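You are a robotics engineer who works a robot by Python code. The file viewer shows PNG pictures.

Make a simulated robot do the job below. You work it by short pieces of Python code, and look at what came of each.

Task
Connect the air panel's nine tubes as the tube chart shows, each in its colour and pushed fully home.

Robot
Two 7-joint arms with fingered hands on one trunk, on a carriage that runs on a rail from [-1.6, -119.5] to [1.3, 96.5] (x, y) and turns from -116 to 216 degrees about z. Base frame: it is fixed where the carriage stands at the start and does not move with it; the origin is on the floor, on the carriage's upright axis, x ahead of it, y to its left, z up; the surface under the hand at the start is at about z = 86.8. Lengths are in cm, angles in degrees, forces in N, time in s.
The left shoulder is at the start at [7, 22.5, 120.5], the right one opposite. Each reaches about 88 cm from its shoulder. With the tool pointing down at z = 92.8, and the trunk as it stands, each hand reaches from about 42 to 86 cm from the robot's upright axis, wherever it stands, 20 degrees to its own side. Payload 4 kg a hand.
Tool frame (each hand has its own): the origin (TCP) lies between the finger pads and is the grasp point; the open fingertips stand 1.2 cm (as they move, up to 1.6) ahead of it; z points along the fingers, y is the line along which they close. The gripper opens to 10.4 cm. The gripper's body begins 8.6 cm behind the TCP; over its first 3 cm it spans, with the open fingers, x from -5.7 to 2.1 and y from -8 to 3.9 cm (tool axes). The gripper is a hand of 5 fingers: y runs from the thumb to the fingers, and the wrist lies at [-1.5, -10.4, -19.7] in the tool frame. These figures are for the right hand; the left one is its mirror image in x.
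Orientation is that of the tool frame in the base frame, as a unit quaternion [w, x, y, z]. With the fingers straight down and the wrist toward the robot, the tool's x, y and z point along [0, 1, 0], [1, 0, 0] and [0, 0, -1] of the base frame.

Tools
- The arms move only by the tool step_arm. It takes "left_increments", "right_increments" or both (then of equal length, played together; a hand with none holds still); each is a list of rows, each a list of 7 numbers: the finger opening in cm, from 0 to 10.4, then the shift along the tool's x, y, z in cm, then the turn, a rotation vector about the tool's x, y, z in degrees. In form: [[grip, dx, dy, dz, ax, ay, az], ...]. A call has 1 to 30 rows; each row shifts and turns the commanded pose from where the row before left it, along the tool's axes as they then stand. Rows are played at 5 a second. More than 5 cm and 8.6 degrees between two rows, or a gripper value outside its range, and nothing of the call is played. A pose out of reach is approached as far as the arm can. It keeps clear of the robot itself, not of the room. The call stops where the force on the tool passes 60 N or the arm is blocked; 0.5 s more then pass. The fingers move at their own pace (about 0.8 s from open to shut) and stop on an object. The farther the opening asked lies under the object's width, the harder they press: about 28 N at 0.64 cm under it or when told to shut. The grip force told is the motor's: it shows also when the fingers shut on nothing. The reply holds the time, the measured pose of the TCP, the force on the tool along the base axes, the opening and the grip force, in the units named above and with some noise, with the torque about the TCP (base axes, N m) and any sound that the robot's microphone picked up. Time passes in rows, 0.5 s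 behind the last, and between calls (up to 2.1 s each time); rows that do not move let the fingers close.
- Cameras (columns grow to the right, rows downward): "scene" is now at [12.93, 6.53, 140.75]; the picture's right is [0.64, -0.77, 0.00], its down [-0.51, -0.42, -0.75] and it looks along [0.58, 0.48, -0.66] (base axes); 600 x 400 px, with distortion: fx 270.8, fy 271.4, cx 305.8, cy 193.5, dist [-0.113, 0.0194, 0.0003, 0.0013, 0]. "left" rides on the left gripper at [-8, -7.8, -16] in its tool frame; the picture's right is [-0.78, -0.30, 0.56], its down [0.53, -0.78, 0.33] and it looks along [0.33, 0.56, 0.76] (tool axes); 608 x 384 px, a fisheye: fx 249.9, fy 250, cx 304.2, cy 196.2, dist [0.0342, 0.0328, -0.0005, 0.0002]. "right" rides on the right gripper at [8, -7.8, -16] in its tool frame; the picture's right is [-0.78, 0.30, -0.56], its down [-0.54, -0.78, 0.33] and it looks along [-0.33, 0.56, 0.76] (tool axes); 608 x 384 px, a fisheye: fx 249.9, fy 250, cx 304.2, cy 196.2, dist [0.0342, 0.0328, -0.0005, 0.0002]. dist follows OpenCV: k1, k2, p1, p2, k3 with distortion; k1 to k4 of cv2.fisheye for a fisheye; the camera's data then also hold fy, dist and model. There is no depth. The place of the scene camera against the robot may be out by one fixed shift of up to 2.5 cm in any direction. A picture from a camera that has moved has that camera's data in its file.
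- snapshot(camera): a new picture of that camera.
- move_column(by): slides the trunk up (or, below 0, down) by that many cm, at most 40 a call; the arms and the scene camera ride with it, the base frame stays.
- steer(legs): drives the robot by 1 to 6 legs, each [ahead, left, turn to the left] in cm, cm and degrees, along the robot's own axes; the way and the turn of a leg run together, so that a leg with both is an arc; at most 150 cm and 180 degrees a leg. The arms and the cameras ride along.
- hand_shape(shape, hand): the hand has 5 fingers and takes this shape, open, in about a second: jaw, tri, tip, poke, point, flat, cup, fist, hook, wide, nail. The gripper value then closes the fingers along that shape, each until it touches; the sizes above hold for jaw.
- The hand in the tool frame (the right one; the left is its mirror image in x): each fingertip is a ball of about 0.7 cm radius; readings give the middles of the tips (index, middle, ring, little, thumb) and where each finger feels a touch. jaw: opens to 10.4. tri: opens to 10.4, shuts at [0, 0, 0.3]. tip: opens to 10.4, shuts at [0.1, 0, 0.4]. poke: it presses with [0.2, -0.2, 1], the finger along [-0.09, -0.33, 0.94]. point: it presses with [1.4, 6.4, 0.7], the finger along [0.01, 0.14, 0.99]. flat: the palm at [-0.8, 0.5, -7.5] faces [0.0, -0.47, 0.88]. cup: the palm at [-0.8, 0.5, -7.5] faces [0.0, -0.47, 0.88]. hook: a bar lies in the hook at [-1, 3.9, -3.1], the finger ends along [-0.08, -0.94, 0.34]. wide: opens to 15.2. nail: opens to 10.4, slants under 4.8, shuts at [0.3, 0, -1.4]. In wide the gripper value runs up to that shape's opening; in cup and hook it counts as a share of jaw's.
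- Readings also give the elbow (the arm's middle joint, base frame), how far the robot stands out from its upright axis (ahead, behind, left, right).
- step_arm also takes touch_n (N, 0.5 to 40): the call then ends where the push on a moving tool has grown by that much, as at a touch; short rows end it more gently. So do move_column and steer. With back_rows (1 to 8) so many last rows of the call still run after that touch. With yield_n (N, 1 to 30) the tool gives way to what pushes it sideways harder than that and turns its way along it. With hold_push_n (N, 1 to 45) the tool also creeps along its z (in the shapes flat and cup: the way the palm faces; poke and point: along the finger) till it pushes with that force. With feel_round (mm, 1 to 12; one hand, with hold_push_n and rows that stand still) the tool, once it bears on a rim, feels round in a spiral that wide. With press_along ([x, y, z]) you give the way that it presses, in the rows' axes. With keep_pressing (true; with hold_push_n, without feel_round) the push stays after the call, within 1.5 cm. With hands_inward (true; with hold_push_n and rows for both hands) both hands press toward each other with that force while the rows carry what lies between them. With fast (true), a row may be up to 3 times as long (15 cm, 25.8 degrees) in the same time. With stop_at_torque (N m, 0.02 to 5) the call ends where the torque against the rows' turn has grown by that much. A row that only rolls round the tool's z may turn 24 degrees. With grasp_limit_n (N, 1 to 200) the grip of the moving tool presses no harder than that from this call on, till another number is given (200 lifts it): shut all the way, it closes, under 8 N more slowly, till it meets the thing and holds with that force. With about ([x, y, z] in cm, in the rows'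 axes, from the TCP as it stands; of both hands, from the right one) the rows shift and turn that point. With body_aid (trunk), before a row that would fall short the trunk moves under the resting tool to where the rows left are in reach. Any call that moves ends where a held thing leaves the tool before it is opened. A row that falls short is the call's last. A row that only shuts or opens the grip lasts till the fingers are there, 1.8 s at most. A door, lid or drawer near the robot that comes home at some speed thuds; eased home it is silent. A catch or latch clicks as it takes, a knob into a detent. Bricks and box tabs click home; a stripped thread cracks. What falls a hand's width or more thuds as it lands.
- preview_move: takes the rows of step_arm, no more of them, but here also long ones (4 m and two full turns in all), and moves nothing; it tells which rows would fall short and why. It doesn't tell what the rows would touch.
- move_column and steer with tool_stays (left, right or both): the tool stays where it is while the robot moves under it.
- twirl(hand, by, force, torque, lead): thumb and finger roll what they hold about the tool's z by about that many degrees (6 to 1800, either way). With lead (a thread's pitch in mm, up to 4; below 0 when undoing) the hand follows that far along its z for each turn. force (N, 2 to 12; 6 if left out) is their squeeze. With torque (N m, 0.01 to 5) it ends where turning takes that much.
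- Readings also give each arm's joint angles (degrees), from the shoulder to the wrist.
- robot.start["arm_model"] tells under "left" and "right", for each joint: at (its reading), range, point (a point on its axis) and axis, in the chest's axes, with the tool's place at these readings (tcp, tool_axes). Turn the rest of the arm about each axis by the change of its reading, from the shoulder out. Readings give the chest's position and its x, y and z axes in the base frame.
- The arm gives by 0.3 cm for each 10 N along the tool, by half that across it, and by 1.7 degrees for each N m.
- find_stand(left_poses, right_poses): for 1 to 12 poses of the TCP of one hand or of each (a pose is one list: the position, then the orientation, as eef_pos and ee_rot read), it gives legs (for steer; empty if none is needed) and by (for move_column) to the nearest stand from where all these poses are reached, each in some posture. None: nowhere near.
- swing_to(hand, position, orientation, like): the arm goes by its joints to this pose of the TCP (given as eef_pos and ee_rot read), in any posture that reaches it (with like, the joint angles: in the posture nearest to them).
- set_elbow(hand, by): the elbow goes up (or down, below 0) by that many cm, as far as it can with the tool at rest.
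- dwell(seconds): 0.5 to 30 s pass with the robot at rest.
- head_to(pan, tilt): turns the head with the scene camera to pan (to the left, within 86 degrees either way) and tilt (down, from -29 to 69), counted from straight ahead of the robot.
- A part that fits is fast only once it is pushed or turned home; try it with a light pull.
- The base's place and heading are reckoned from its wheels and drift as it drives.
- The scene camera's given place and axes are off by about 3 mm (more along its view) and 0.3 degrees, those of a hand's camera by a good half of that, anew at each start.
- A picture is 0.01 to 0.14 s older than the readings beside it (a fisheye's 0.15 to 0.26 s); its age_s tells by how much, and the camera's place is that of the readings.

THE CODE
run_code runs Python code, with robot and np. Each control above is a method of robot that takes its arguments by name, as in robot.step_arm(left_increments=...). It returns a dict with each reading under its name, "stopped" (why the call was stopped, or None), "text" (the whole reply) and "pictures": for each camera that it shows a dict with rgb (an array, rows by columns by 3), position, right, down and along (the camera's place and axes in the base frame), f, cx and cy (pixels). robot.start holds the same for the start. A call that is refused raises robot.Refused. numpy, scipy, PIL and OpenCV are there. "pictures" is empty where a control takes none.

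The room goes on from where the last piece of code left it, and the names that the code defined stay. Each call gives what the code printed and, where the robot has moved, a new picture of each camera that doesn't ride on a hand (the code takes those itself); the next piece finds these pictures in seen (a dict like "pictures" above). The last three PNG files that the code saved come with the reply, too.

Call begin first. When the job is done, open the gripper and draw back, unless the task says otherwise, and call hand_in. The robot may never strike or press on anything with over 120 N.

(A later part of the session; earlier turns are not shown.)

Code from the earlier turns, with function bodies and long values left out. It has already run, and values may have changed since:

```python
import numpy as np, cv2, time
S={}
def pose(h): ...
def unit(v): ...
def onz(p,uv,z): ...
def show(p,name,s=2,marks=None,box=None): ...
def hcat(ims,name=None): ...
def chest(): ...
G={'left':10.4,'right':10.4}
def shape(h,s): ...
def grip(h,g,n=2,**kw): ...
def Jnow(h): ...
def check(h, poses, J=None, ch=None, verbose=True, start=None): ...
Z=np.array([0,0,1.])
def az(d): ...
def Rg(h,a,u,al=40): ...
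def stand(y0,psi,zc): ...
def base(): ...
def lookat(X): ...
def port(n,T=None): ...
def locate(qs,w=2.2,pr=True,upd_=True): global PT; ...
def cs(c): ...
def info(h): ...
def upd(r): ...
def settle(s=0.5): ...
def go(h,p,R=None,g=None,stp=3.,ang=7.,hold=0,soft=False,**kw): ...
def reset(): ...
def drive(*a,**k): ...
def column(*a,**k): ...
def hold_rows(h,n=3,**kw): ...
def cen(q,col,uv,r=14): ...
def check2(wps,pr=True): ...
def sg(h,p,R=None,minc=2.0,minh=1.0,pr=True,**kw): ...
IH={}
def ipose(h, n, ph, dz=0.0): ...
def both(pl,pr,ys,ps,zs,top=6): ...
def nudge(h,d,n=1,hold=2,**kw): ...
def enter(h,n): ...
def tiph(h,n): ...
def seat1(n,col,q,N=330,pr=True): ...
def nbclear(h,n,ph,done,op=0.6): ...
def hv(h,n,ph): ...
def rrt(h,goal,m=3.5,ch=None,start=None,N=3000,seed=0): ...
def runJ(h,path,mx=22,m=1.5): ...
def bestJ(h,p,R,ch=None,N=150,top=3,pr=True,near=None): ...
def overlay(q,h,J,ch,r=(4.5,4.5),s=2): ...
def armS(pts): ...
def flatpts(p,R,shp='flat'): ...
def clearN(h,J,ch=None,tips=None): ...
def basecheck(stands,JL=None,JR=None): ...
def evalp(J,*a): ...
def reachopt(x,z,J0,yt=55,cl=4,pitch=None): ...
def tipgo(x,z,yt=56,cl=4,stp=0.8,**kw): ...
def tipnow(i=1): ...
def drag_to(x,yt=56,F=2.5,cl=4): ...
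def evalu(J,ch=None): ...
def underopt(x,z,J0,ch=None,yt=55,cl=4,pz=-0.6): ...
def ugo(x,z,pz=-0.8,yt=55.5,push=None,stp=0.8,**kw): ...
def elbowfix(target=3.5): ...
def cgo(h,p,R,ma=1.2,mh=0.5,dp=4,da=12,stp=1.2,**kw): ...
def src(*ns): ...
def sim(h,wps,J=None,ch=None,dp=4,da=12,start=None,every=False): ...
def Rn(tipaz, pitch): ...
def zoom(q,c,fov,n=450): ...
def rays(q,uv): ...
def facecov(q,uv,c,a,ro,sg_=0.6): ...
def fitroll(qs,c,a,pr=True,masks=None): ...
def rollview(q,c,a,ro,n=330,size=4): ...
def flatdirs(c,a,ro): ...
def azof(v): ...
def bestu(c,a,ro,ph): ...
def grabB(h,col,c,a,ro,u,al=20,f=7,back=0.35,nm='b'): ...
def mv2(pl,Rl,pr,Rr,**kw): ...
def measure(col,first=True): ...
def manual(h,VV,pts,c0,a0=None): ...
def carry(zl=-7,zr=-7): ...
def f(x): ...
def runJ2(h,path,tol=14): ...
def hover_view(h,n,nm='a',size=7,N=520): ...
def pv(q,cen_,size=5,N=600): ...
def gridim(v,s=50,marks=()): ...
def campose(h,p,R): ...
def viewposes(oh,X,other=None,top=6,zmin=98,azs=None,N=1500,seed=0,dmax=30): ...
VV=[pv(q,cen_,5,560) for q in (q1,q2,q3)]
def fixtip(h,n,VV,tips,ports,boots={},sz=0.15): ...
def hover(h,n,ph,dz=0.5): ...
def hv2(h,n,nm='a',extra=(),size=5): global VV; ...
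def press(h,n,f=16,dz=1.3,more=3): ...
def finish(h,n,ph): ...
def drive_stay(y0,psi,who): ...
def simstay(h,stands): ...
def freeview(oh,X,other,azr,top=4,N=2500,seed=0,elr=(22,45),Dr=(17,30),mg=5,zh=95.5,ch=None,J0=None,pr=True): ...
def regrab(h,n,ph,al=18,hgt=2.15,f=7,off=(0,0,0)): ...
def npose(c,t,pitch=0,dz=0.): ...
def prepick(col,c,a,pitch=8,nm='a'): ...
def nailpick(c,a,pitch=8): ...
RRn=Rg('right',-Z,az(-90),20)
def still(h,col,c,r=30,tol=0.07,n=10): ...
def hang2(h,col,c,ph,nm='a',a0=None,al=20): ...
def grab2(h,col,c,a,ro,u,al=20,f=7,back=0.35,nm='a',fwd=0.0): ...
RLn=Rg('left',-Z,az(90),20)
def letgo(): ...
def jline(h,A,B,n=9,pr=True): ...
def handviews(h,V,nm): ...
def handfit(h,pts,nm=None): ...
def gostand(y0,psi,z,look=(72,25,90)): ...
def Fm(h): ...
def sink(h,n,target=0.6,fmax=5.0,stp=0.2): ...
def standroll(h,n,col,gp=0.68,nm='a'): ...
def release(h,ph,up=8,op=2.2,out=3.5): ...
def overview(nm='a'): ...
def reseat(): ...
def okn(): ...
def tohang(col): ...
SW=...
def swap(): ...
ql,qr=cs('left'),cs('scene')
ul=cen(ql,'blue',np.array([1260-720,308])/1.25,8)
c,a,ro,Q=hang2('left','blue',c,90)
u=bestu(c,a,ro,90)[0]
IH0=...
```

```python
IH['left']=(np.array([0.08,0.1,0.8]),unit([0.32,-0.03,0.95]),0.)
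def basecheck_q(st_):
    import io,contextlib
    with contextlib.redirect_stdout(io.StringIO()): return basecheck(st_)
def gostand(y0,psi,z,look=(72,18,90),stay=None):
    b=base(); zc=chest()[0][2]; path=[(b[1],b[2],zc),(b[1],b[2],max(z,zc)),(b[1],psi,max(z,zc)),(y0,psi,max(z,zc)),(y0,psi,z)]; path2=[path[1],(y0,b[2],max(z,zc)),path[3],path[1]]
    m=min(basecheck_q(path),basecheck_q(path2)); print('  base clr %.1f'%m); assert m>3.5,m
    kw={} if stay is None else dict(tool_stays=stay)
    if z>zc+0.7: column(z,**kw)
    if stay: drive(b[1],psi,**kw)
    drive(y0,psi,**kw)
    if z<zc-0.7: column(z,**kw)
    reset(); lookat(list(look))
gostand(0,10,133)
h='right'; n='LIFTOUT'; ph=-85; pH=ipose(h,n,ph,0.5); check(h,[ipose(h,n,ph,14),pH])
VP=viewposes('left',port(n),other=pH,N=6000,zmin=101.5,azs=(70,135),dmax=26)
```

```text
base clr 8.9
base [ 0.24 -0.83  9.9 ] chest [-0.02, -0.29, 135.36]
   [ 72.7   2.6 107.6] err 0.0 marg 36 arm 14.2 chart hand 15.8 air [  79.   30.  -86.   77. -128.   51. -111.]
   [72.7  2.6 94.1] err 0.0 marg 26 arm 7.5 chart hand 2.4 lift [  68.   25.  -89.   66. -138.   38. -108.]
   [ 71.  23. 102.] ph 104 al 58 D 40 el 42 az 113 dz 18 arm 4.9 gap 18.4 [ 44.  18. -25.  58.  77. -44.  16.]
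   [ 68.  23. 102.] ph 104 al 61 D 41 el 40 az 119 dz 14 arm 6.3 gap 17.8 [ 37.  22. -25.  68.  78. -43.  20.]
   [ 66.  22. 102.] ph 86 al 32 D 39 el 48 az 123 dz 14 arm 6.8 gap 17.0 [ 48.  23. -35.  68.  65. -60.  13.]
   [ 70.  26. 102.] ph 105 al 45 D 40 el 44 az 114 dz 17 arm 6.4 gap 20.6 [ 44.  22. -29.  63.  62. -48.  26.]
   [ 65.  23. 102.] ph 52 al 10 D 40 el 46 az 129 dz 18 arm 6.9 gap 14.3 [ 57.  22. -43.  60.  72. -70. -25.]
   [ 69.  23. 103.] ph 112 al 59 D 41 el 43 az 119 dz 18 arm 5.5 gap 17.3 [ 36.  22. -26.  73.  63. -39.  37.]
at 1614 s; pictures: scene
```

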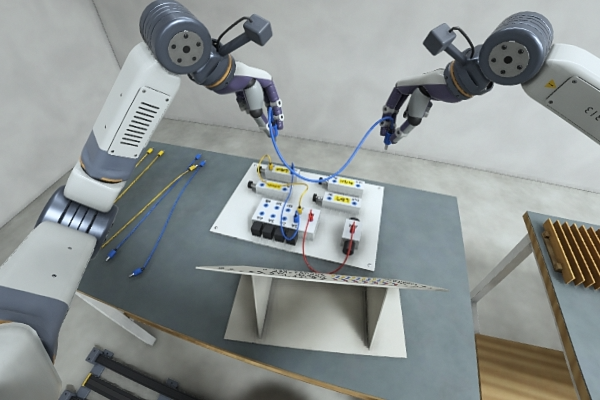

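```python
def elbow(h,by): upd(robot.set_elbow(hand=h,by=by)); reset(); print('  elbow',S[h+'_elbow'],np.round(Jnow(h)))
elbow('left',12)
def approach_cyl(h,n,ph,pv_,Rv_):
    pH,RH=ipose(h,n,ph,12); pv_=np.array(pv_,float)
    W=[(pv_+[-4,0,16],Rv_,pH+[-6,0,12],RH),(pv_+[-1,0,7],Rv_,pH,RH)]; qs=[]
    for w in W: mv2(*w,stp=2.2); settle(); qs+=[cs('left'),cs('right')]
    locate(qs); mv2(pv_,Rv_,*ipose(h,n,ph,3.5),stp=1.5)
    hover(h,n,ph,0.8); hv2(h,n); print(np.round(Jnow('left')),np.round(Jnow('right')),[round(float(clearN(k,Jnow(k))[0][0]),1) for k in('left','right')])
approach_cyl(h,n,ph,[70,21,102.5],Rg('left',-Z,az(102),50))
```

```text
elbow [23.85, 50.01, 133.55] [ 88.  46. -69. 107.  75. -74.  58.]
panel [-0.06  0.08 -0.04] 27 rms 0.050
  right w 0.52 gf 6.9 F [0.5, 0.6, -0.6] tips [0.89, 0.92, 0.42] [0.0, -1.15, 0.25] touch [[0.71, 0.59, 0.47], [-0.4, 0.3, 0.58], None, None, [0.22, -0.67, 0.27]]
[ 56.  31. -62.  64.  87. -30.  32.] [  68.   25.  -89.   66. -138.   39. -107.] [10.0, 9.0]
at 1625 s; pictures: scene, a.png
```

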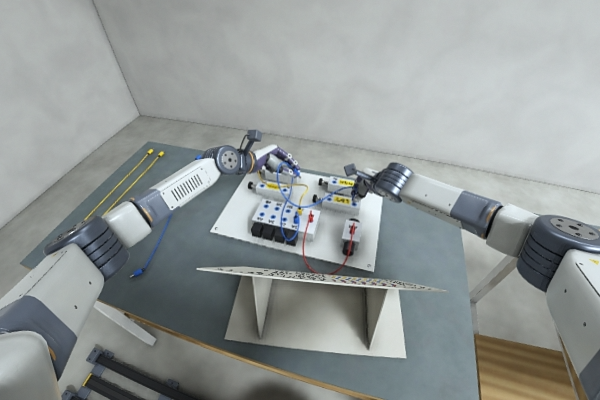

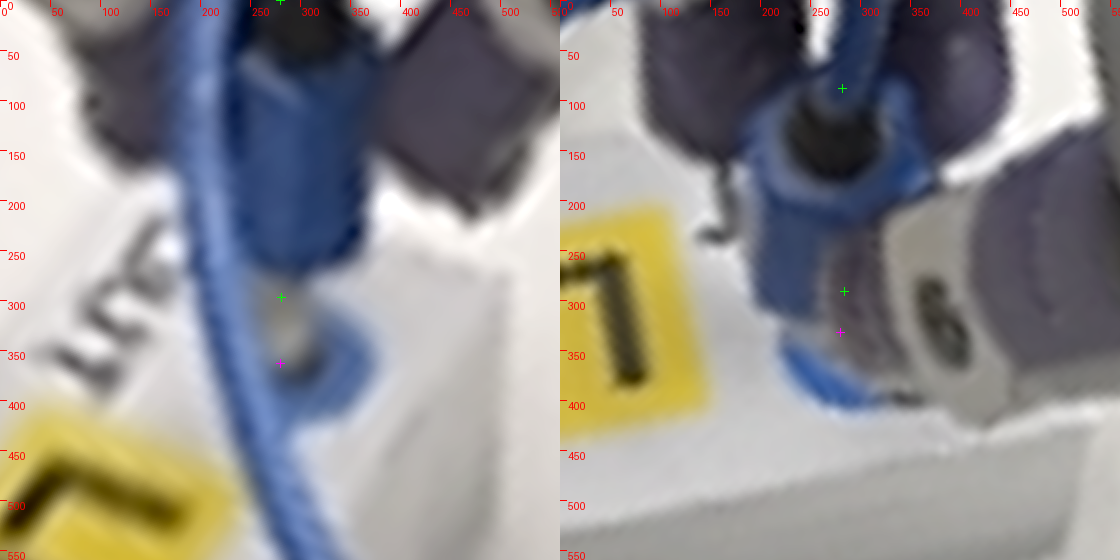

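```python
fixtip(h,n,VV,{0:(281,335)},{0:(295,368),1:(297,338)},{0:(298,35),1:(275,145)},sz=0.3)
hover(h,n,ph,0.3); hv2(h,n,'b'); enter(h,n); ok=sink(h,n); print(ok,tiph(h,n)); hv2(h,n)
```

```text
tip moved [-0.02  0.34 -0.11] boot [-0.23  0.26 -0.12] tip-port [-0.01  0.3   0.73] tilt [0.06 0.02] res [0.0, -0.0, 1.2, 1.0, -0.1, -1.6]
  right w 0.6 gf 6.6 F [-0.3, -0.5, -0.9] tips [0.89, 0.92, 0.42] [0.0, -1.14, 0.26] touch [[0.73, 0.54, 0.47], [-0.4, 0.23, 0.52], None, None, [0.31, -0.7, 0.28]]
  depth 0.37 F [0.7, -1.2, 2.0] w 0.71 gf 6.7
   sink 0.47 [ 1.  -1.1  4.6] 0.68
   sink 0.90 [ 0.6 -0.5  3. ] 0.68
True 2.139666945923281
  right w 0.68 gf 7.2 F [0.6, -0.5, 3.0] tips [0.92, 0.92, 0.33] [0.0, -1.14, 0.26] touch [[0.73, 0.43, 0.26], [-0.39, 0.38, 0.86], None, None, [0.2, -0.72, 0.32]]
at 1633 s; pictures: scene, b.png, a.png
```

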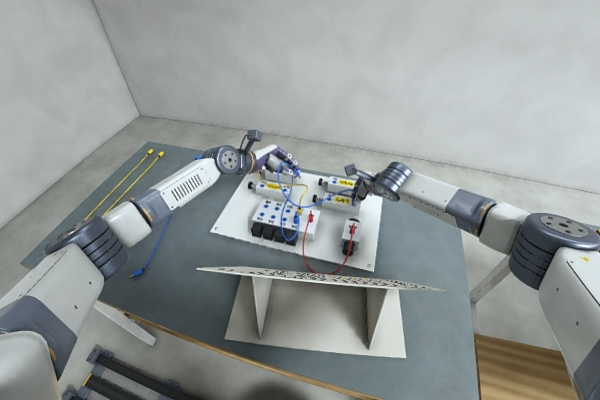

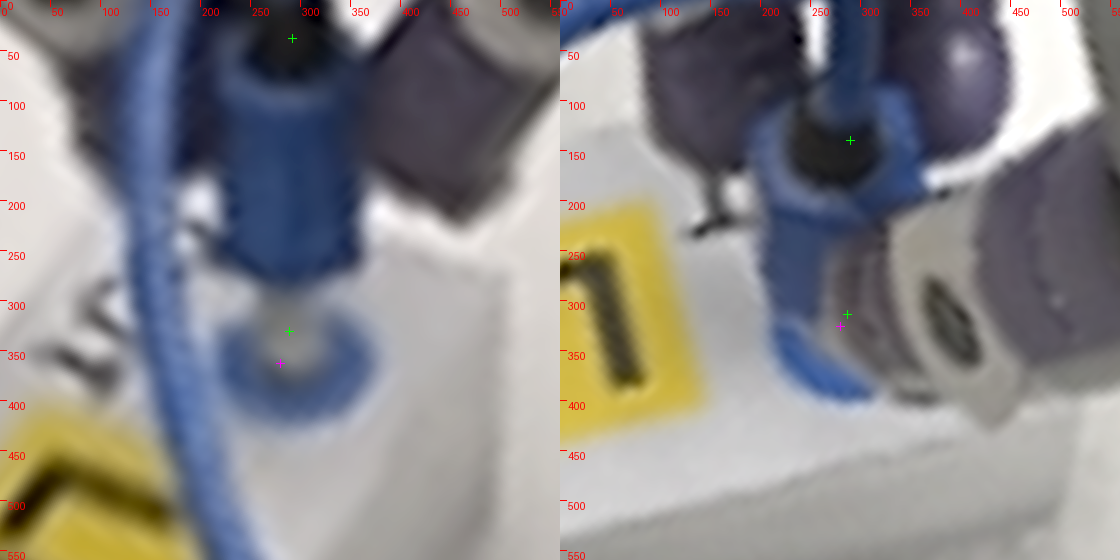

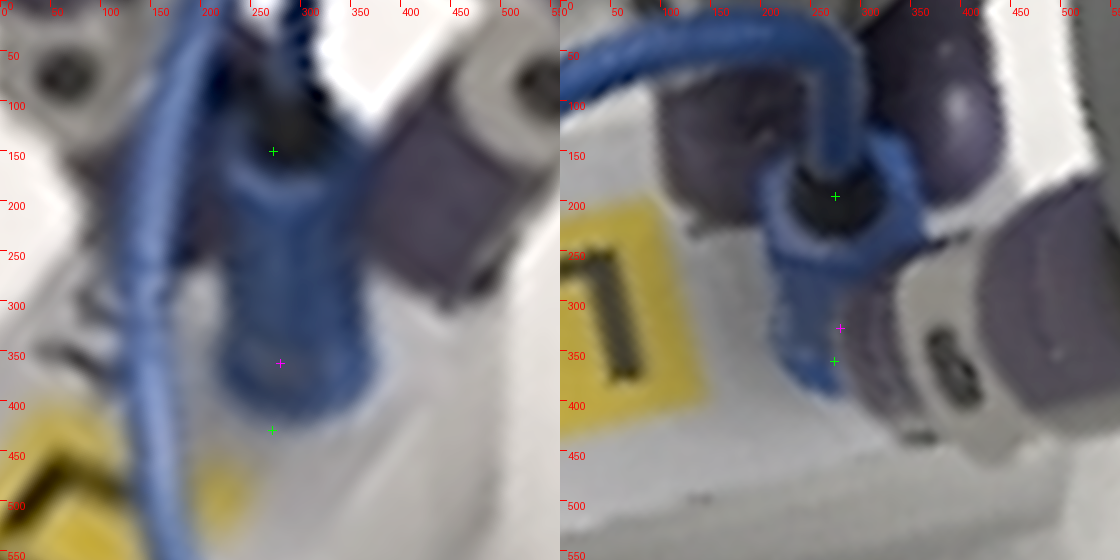

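```python
ok=press(h,n,dz=1.0); print(ok); assert ok
finish(h,n,ph); q=cs('left'); hcat([seat1(n,'blue',q,N=400),show(q,None,1.04)],'a')
sg('right',[68,-4,116],RRn)
hold_rows('left',1,grasp_limit_n=7)
print([ (f,np.round(nbclear('left','2A',f,['1A','1B','P']),1)) for f in (40,55,70,85,100)])
for stn in ((-0.8,10,133),(0,-5,135),(8,-8,135)): print(stn); check('left',hv('left','2A',70),ch=stand(*stn))
```

```text
shove: tips 2.14 -> 1.84 F [-0.9, -1.6, 11.5] w 0.67 gf 15.7
SOUND: heard: snap
  more: tips 1.50 F [-1.6, -0.5, 9.6] w 0.68
True
  end F [-1.0, -2.5, 11.6] tips 1.45
  off by [-0.19  0.22 -0.54] 0.4 [68.0, 23.6, -90.5, 61.9, -130.4, 38.0, -113.7]
  seat LIFTOUT gap 0.06 err 0.201 elev 47
  right at [ 67.8  -4.2 116. ] arm clr 20.1 chart marg 45 [  85.   44.  -83.   95. -119.   62. -107.]
[(40, array([0.6, 0.8])), (55, array([0.9, 1.1])), (70, array([1.2, 1.8])), (85, array([1.6, 2.3])), (100, array([2. , 2.7]))]
(-0.8, 10, 133)
   [ 61.1  22.  108. ] err 0.0 marg 57 arm 10.1 chart hand 11.5 manif [ 68.  40. -68.  83.  83. -54.  13.]
   [61.1 22.  92.4] err 0.0 marg 57 arm 7.8 chart hand 0.3 manif [ 56.  34. -71.  71.  83. -40.  -0.]
(0, -5, 135)
   [ 61.1  22.  108. ] err 0.0 marg 47 arm 13.6 chart hand 11.5 manif [ 60.  64. -66.  97.  83. -46.  19.]
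   [61.1 22.  92.4] err 0.0 marg 50 arm 10.5 chart hand 0.3 manif [ 47.  56. -71.  83.  82. -30.   9.]
(8, -8, 135)
   [ 61.1  22.  108. ] err 0.0 marg 41 arm 16.7 chart hand 11.5 manif [ 65.  61. -73. 103.  71. -45.  37.]
   [61.1 22.  92.4] err 0.0 marg 44 arm 12.8 chart hand 0.3 manif [ 52.  54. -79.  89.  63. -28.  35.]
at 1650 s; pictures: scene, a.png
```

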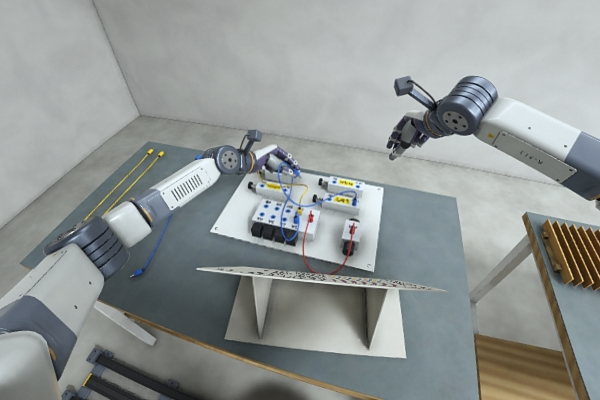

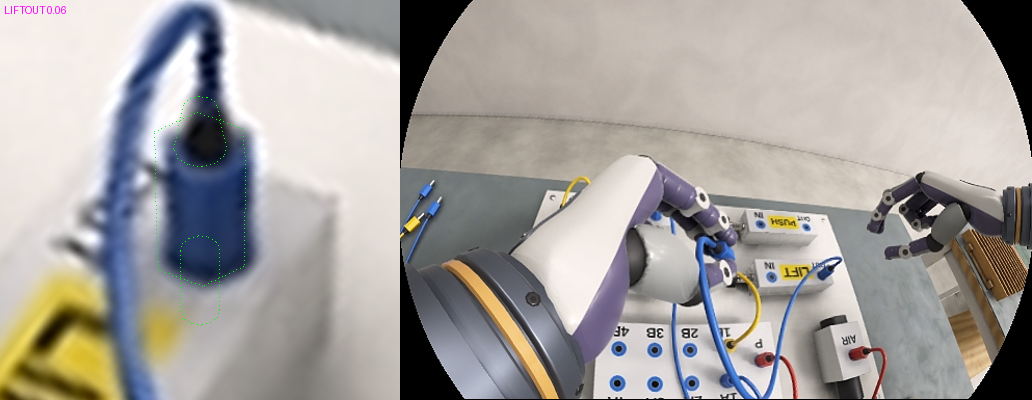

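```python
h='left'; n='2A'; ph=80
sg(h,[67,22,112],Rg('left',-Z,az(85),25),stp=1.5,pr=False); sg(h,*ipose(h,n,ph,16),stp=1.5); info(h)
pH=ipose(h,n,ph,0.5)
VA=freeview('right',port(n)+Z,pH,(-145,-122),top=3,zh=99,elr=(28,48),N=4000); print(); VB=freeview('right',port(n)+Z,pH,(-78,-55),top=3,zh=99,elr=(28,48),N=4000)
hcat([show(cs(k),None,1.3) for k in ('left','right')],'a')
```

```text
left at [ 61.  22. 110.] arm clr 14.6 chart marg 54 [ 69.  42. -69.  90.  72. -54.  32.]
  left w 0.35 gf 5.2 F [0.2, 0.2, 0.5] tips [-0.94, 0.72, 0.5] [0.11, -1.28, 0.39] touch [[-0.63, 0.46, 0.36], [0.73, 0.56, 0.55], None, None, [0.09, -0.68, 0.27]]
   [ 64.   9. 103.] z [ 0.6 -0.2 -0.8] az -135 el 41 D 28 arm 11.1 gap 7.4 [  84.   22. -107.   93. -152.   49. -154.]
   [ 66.  14. 103.] z [ 0.4  0.2 -0.9] az -129 el 48 D 27 arm 10.1 gap 5.1 [  77.   24. -100.   82. -152.   22. -141.]
   [ 62.   8. 104.] z [ 0.5 -0.3 -0.8] az -142 el 47 D 30 arm 12.4 gap 6.6 [  86.   20. -104.   94. -141.   58. -151.]

   [ 51.  16. 104.] z [-0.4  0.8 -0.5] az -71 el 40 D 24 arm 5.5 gap 5.1 [ 71.   0. -79.  34. -56. 105. -14.]
   [ 51.  12. 105.] z [-0.3  0.9  0.1] az -74 el 31 D 25 arm 6.5 gap 7.5 [ 60.  21. -71.  61. -53.  84. -52.]
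   [ 53.  16. 107.] z [-0.3  0.9 -0.3] az -74 el 33 D 25 arm 7.7 gap 5.1 [ 76.   4. -98.  32. -25. 100. -15.]
at 1653 s; pictures: scene, a.png
```

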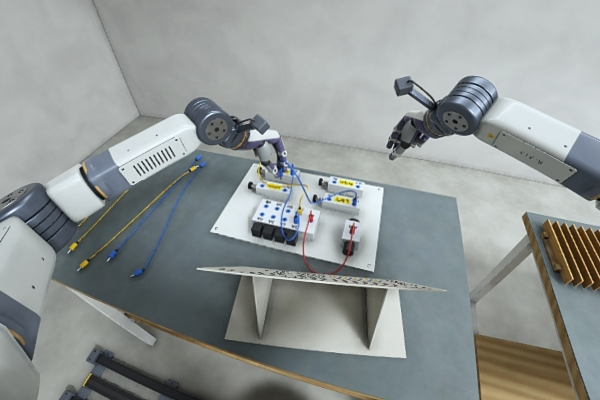

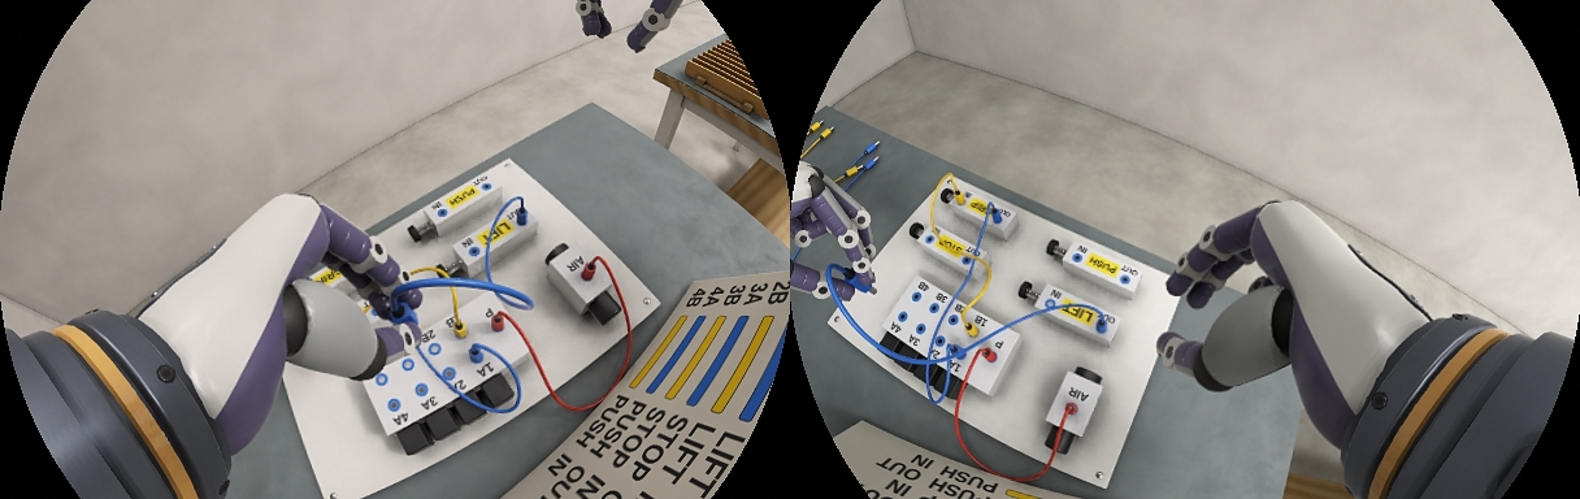

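```python
def approach_man(h,n,ph,pv_,Rv_,oh='right',off=(-2,-6,12)):
    settle(); qs=[cs(h)]
    sg(oh,pv_+np.array(off),Rv_,pr=False); settle(); qs.append(cs(oh))
    sg(h,*ipose(h,n,ph,5),stp=1.0,pr=False); sg(oh,pv_,Rv_,stp=1.2,touch_n=5); settle(); qs+=[cs('left'),cs('right')]
    locate(qs); hover(h,n,ph,0.9); hv2(h,n); hcat([show(cs(k),None,1.2) for k in ('left','right')],'b')
approach_man(h,n,ph,*VA[0])
```

```text
right at [ 64.    8.6 102.7] arm clr 9.6 chart marg 12 [  85.   22. -108.   94. -152.   49. -152.]
panel [-0.08  0.08 -0.06] 15 rms 0.075
  left w 0.42 gf 6.7 F [-1.0, -0.1, 0.0] tips [-0.87, 0.69, 0.33] [0.13, -1.17, 0.33] touch [[-0.66, 0.35, 0.31], [0.5, 0.58, 0.54], None, None, [0.28, -0.74, 0.25]]
at 1673 s; pictures: scene, a.png, b.png
```

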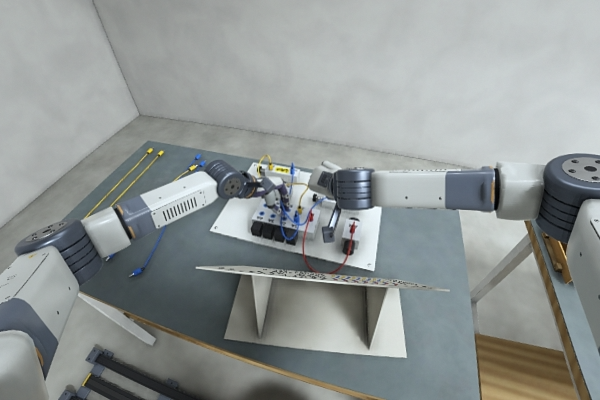

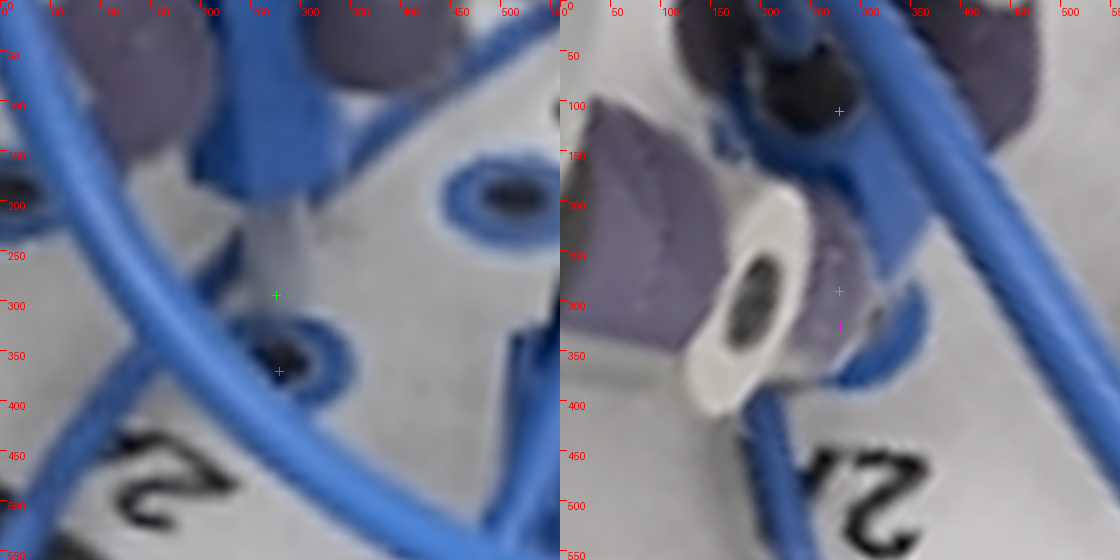

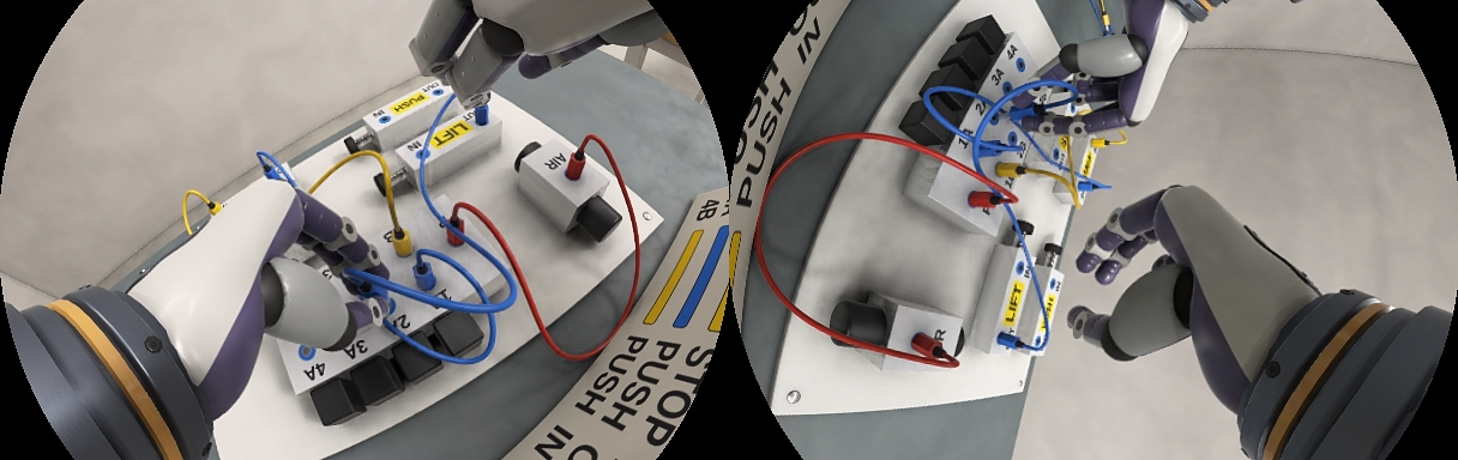

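```python
fixtip(h,n,VV,{0:(275,291),1:(312,290)},{0:(277,363),1:(292,322)},{0:(258,-15),1:(248,95)},sz=0.3)
hover(h,n,ph,0.35); hv2(h,n)
```

```text
tip moved [ 0.05 -0.08 -0.17] boot [ 0.08  0.27 -0.2 ] tip-port [ 0.01 -0.08  0.78] tilt [-0.01 -0.1 ] res [1.9, 2.2, -2.2, 0.0, -0.3, -4.0, 1.4, 1.7]
  left w 0.42 gf 6.5 F [0.1, 0.4, 0.2] tips [-0.87, 0.69, 0.33] [0.13, -1.17, 0.33] touch [[-0.56, 0.35, 0.44], [0.46, 0.54, 0.58], None, None, [0.18, -0.76, 0.27]]
at 1676 s; pictures: scene, a.png
```

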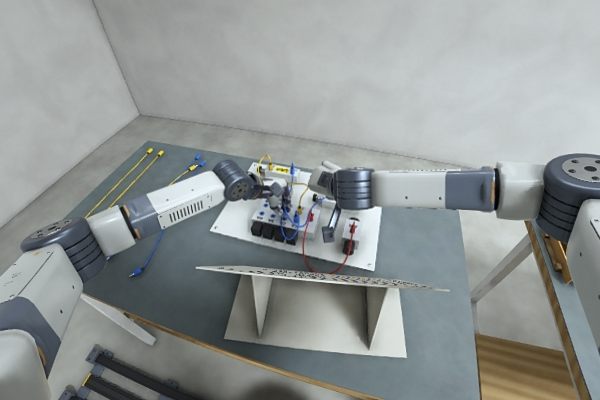

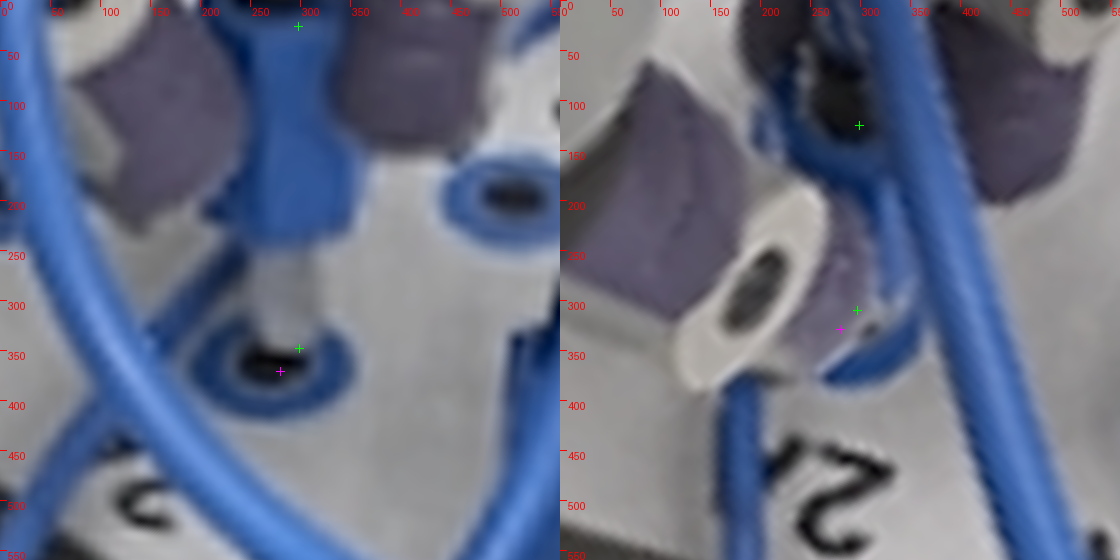

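```python
def lateral(h,v,px,py=0):
    # shift the hand so the stem moves by px (right) in zoom v
    D=np.linalg.norm(port(n)-v['position']); d=v['right']*px/v['f']*D; d[2]=0; nudge(h,d,hold=2)
lateral(h,VV[0],-13); reset(); enter(h,n); ok=sink(h,n); print(ok,tiph(h,n)); hv2(h,n)
```

```text
STOP stopped in row 11 (left hand): the force on the tool changed by as much as was asked; the commanded pose now lies on the row's line, as far along as the tool got
  depth 0.39 F [-0.8, 1.3, -0.2] w 0.44 gf 7.0
   sink 0.60 [1.1 0.8 2.4] 0.44
True 2.514762973629743
  left w 0.44 gf 6.5 F [1.1, 0.8, 2.4] tips [-0.9, 0.68, 0.39] [0.13, -1.17, 0.33] touch [[-0.63, 0.46, 0.3], [0.57, 0.56, 0.8], None, None, [0.15, -0.74, 0.3]]
at 1681 s; pictures: scene, a.png
```

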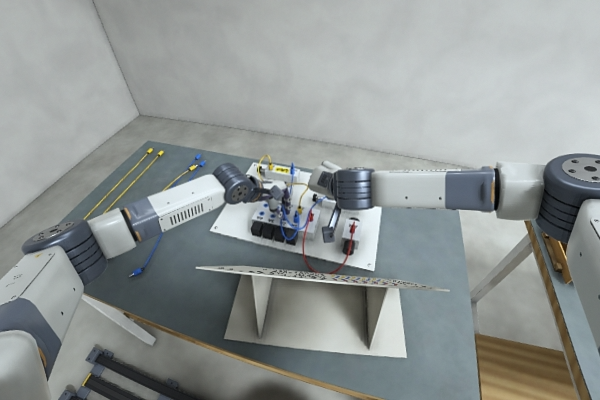

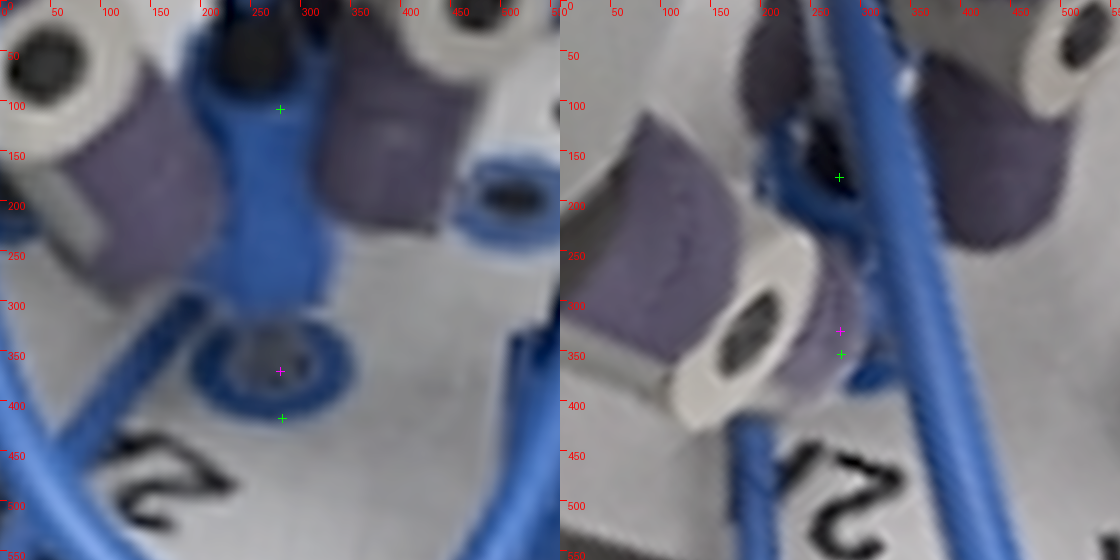

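```python
ok=sink(h,n,1.1,5.5); print(ok,tiph(h,n)); hv2(h,n)
```

```text
sink 0.56 [1.1 1.3 3.1] 0.45
   sink 0.82 [0.8 0.3 4.3] 0.44
   sink 1.09 [1.5 0.  2.6] 0.49
True 2.0599863584699847
  left w 0.49 gf 6.4 F [1.5, 0.0, 2.6] tips [-0.9, 0.68, 0.39] [0.0, -1.23, 0.25] touch [[-0.55, 0.38, 0.27], [0.51, 0.66, 0.55], None, None, [0.11, -0.54, 0.31]]
at 1684 s; pictures: scene, a.png
```

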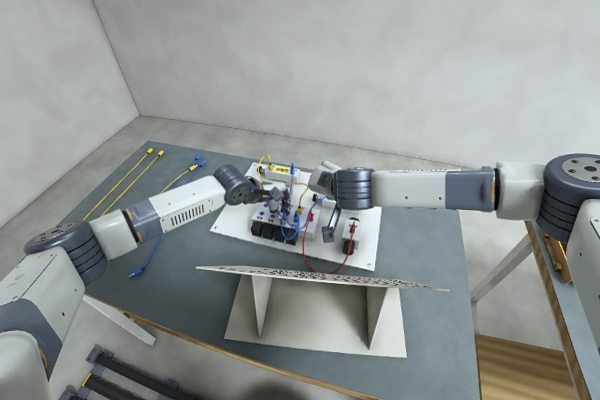

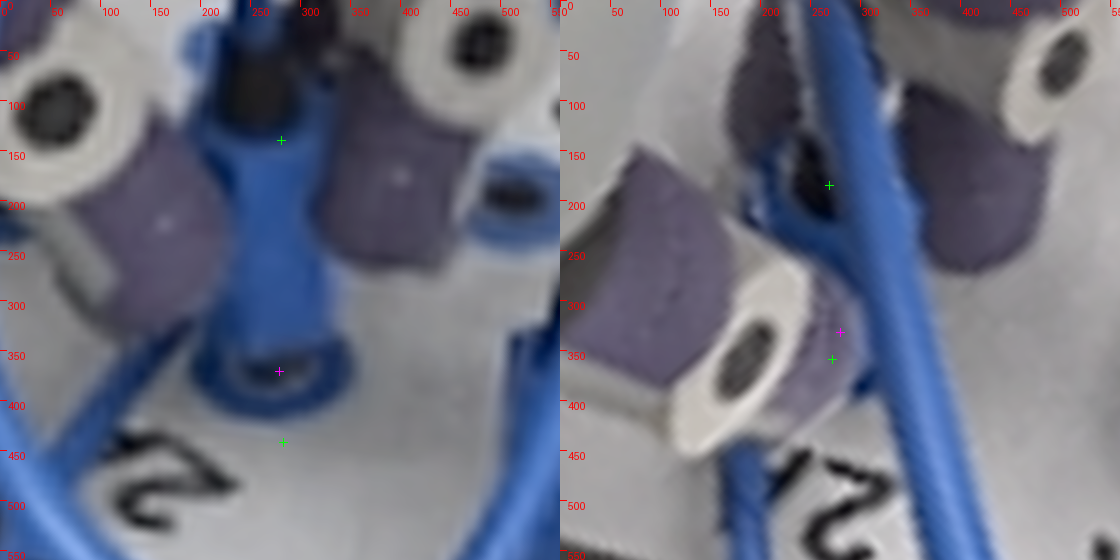

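```python
def openup(h,n,ph):
    nudge(h,[0,0,0.08],hold=0); grip(h,2.2,2,grasp_limit_n=7); reset(); p,R=pose(h)
    go(h,p+0.6*Z+0.4*az(ph),R,stp=0.3,touch_n=5,hold=2)
sink(h,n,1.3,5.0); openup(h,n,ph); standroll(h,n,'blue')
```

```text
sink 1.02 [0.4 2.  5.2] 0.49
   view 0 n 189 best 57.0 contrast 1.08
  off [-0.1  -0.01 -0.05] flats toward [63, 3]
   view 0 n 161 best 0.0 contrast 2.20
  off [-0.1   0.05 -0.04] flats toward [60, 0]
at 1689 s; pictures: scene, a.png
```

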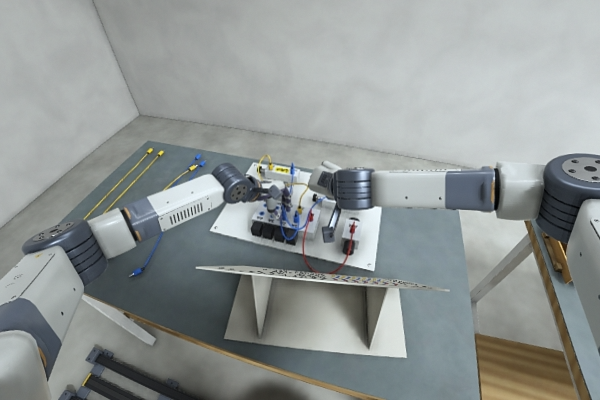

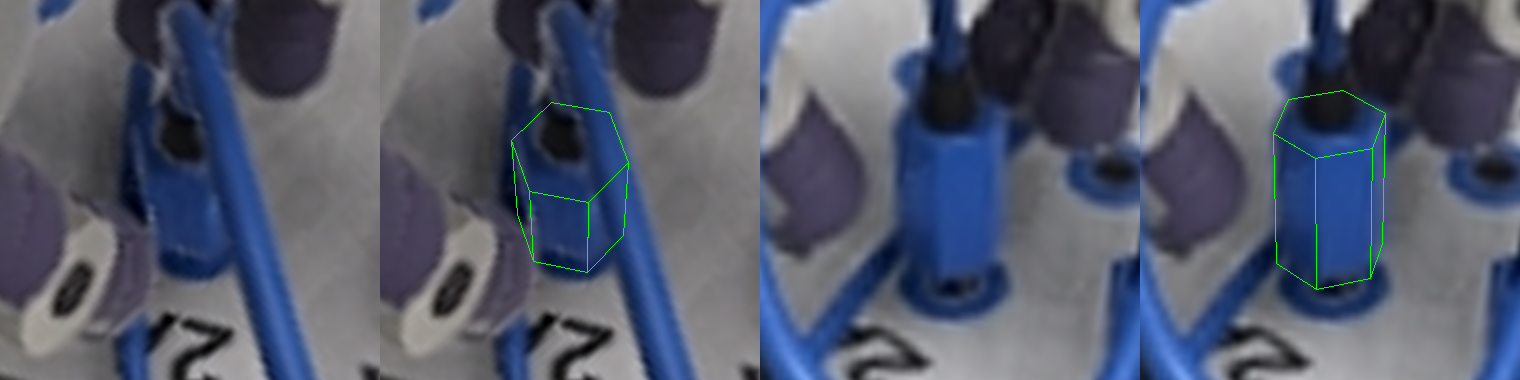

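```python
def good(h):
    t=S.get(h+'_touch'); return bool(t and t[0] and t[1] and t[4] and S[h+'_grip_width']>0.42)
ph=62; regrab(h,n,ph,hgt=2.35,off=-0.06*az(ph)); ok=False
if good(h): ok=press(h,n,dz=1.3); print(ok)
hv2(h,n)
```

```text
left w 0.83 gf 7.4 F [0.0, -0.7, 0.6] tips [-0.78, 1.07, 0.4] [-0.04, -1.1, 0.34] touch [[-0.55, 0.59, 0.26], [0.65, 0.72, 0.5], None, None, [-0.03, -0.54, 0.33]]
  shove: tips 2.29 -> 1.95 F [-2.1, 0.1, 11.6] w 0.69 gf 16.2
SOUND: heard: snap
  more: tips 1.47 F [-1.9, 0.7, 10.1] w 0.69
True
  left w 0.69 gf 16.5 F [-1.9, 0.7, 10.1] tips [-0.83, 0.87, 0.43] [0.0, -1.07, 0.31] touch [[-0.57, 0.52, 0.32], [0.56, 0.68, 0.69], None, None, [0.12, -0.49, 0.19]]
at 1695 s; pictures: scene, a.png
```

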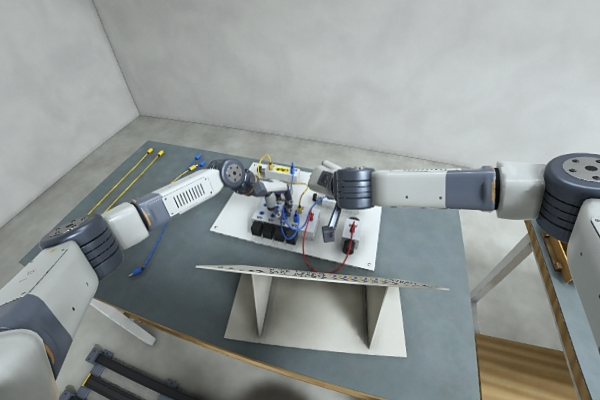

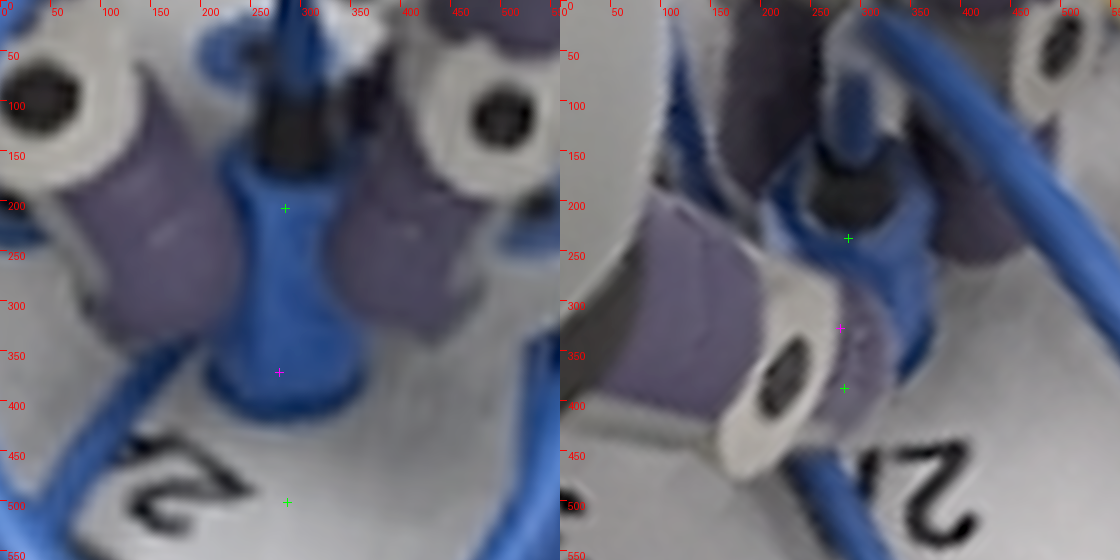

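```python
finish(h,n,ph); q=cs('right'); hcat([seat1(n,'blue',q,N=400),show(q,None,1.04)],'b')
def clearup():
    p,R=pose('left'); sg('left',p+[0,2,6],R,pr=False,touch_n=5); p,R=pose('right'); sg('right',p+[0,-2,7],R,pr=False,touch_n=5)
    sg('left',[66,36,112],Rg('left',-Z,az(80),20)); sg('right',[68,0,113],Rg('right',-Z,az(-80),15)); settle(); overview()
clearup()
```

```text
end F [-1.5, 0.5, 11.3] tips 1.42
  off by [-0.01  0.12 -0.62] 0.7 [59.6, 32.8, -68.9, 63.9, 92.2, -49.1, -14.7]
  seat 2A gap 0.10 err 0.144 elev 42
  left at [ 66.   36.  111.9] arm clr 18.2 chart marg 54 [ 75.  41. -66.  61.  94. -60.  -1.]
  right at [ 67.9   0.  113.1] arm clr 18.4 chart marg 48 [  87.   37.  -88.   89. -116.   58. -117.]
at 1718 s; pictures: scene, b.png, a.png
```

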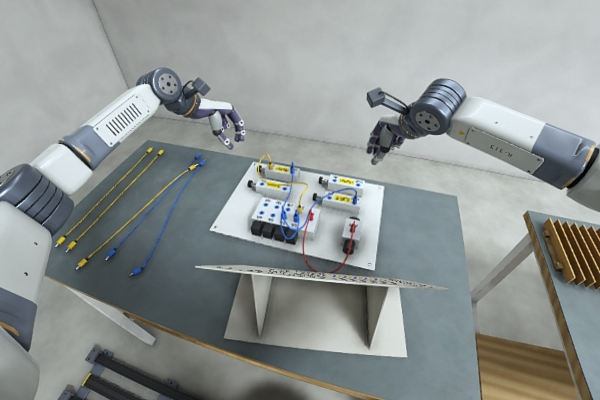

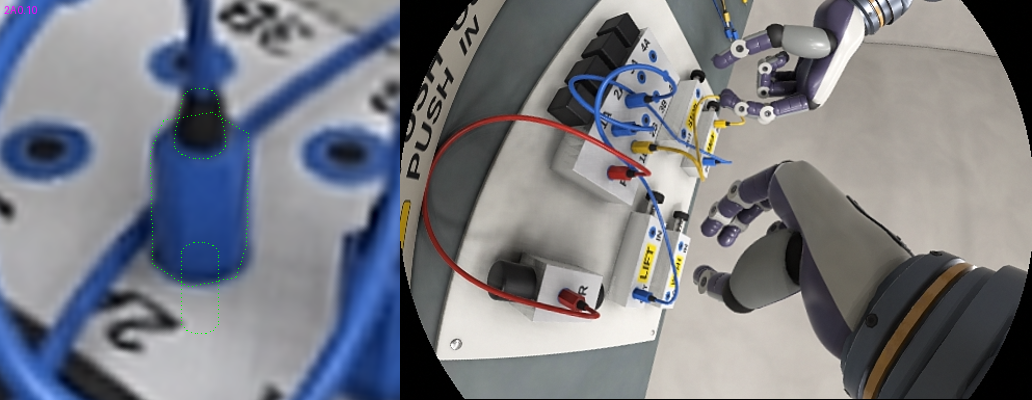

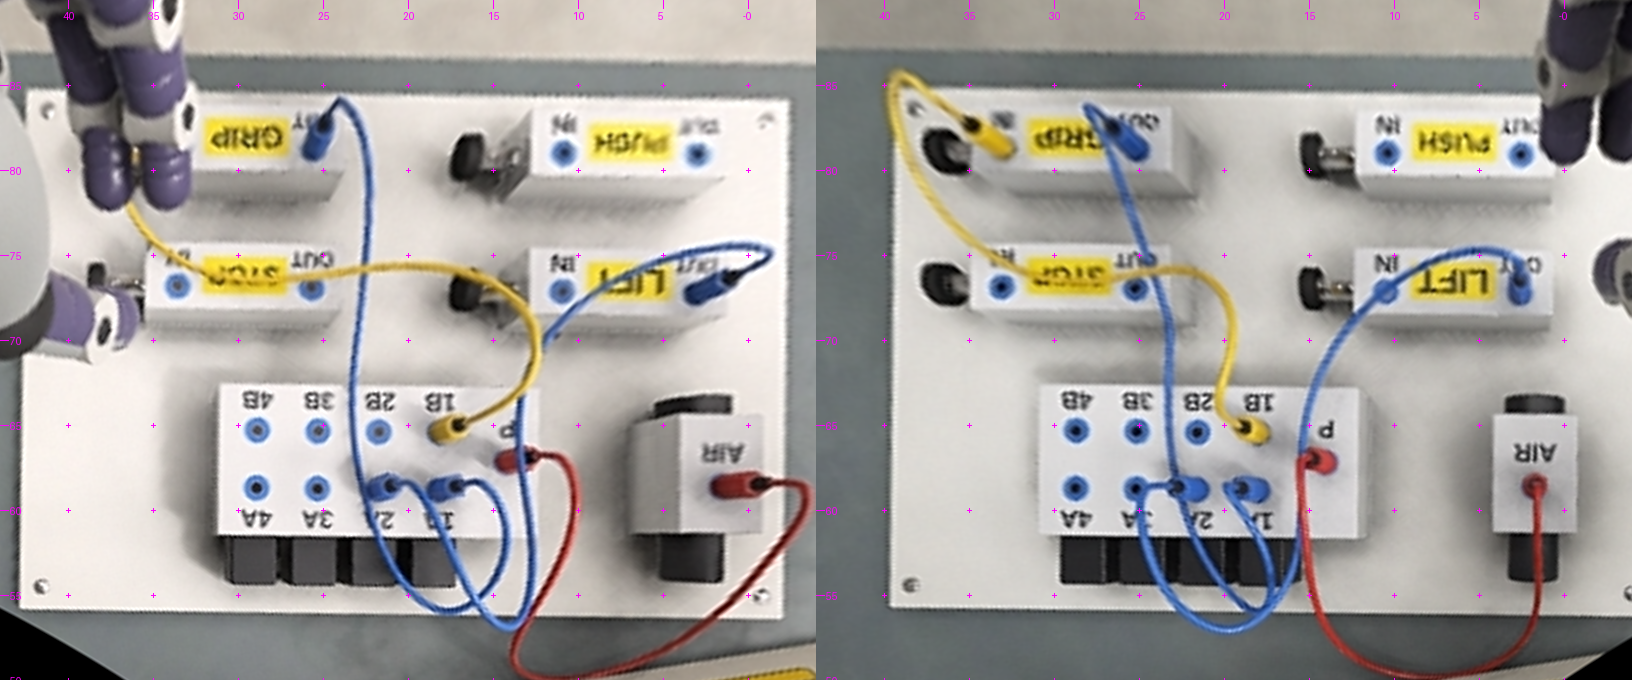

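```python
RsL=Rg('left',-Z,az(90),8); RsR=Rg('right',-Z,az(-75),5)
PL=[(np.array([70.8,29.6,100]),RsL),(np.array([70.8,29.6,91.5]),RsL),(np.array([77.2,29.6,91.5]),RsL)]
PR=[(np.array([77.3,9.3,100]),RsR),(np.array([77.3,9.3,91.9]),RsR),(np.array([68.5,8.8,91.9]),RsR)]
both(PL,PR,range(0,30,5),range(-10,20,5),(124,128,132),top=4)
```

```text
(10, 10, 124) L m 26 c 6.1 [ 75.   4. -77.  28.  70. -45.  18.] R m 32 c 1.4 [  84.   34. -103.   84. -125.   48. -116.]
(15, 10, 124) L m 22 c 8.6 [ 75.  -1. -79.  27.  67. -45.  24.] R m 28 c 1.5 [  83.   41. -101.   87. -124.   46. -121.]
(10, 5, 128) L m 34 c 8.4 [ 71.  13. -79.  36.  67. -42.  24.] R m 24 c 2.7 [  82.   24. -106.   75. -124.   42. -117.]
(10, 5, 124) L m 39 c 8.6 [ 74.  16. -79.  42.  66. -46.  27.] R m 26 c 1.2 [  85.   26. -104.   78. -121.   46. -119.]
at 1718 s; pictures: none, as the robot has not moved
```

```python
grip('right',0.0,1,grasp_limit_n=4); hold_rows('right',2); print(S['right_fingertips'])
for f,al in ((-75,8),(-60,10),(-90,12)):
    RsR=Rg('right',-Z,az(f),al); print(f); check('right',[(np.array([77.3,9.3,100]),RsR),(np.array([77.3,9.3,91.9]),RsR),(np.array([68.5,8.8,91.9]),RsR)])
```

```text
[[0.76, 0.33, 0.43], [-0.95, 0.28, 0.53], [-2.52, -0.58, -5.98], [-3.63, -0.74, -6.55], [0.01, -0.54, 0.29]]
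-75
   [ 77.3   9.3 100. ] err 0.0 marg 28 arm 8.0 chart hand 8.4 push [  77.    5.  -90.   36. -111.   44. -144.]
   [77.3  9.3 91.9] err 0.0 marg 7 arm 3.4 chart hand 1.0 lift [  70.   -8.  -85.    9. -103.   34. -164.]
   [68.5  8.8 91.9] err 0.0 marg 32 arm 5.2 chart hand 0.0 lift [  73.   15. -100.   63. -131.   42. -113.]
-60
   [ 77.3   9.3 100. ] err 0.6 marg 1 arm 8.3 chart hand 8.3 push [  78.    6.  -92.   32.  -90.   40. -171.]
   [77.3  9.3 91.9] err 1.9 marg 1 arm 4.1 chart hand 1.0 lift [  72.    3.  -96.   27.  -90.   31. -171.]
   [68.5  8.8 91.9] err 0.0 marg 8 arm 5.5 chart hand 0.0 lift [  77.   16. -108.   59. -106.   28. -141.]
-90
   [ 77.3   9.3 100. ] err 0.0 marg 29 arm 7.9 chart hand 8.3 lift [  77.    6.  -91.   41. -122.   47. -118.]
   [77.3  9.3 91.9] err 0.0 marg 21 arm 3.2 chart hand 1.0 lift [  70.   -2.  -91.   23. -120.   37. -126.]
   [68.5  8.8 91.9] err 0.0 marg 25 arm 5.1 chart hand -0.0 lift [  72.   15. -100.   65. -139.   49.  -92.]
at 1720 s; pictures: scene
```

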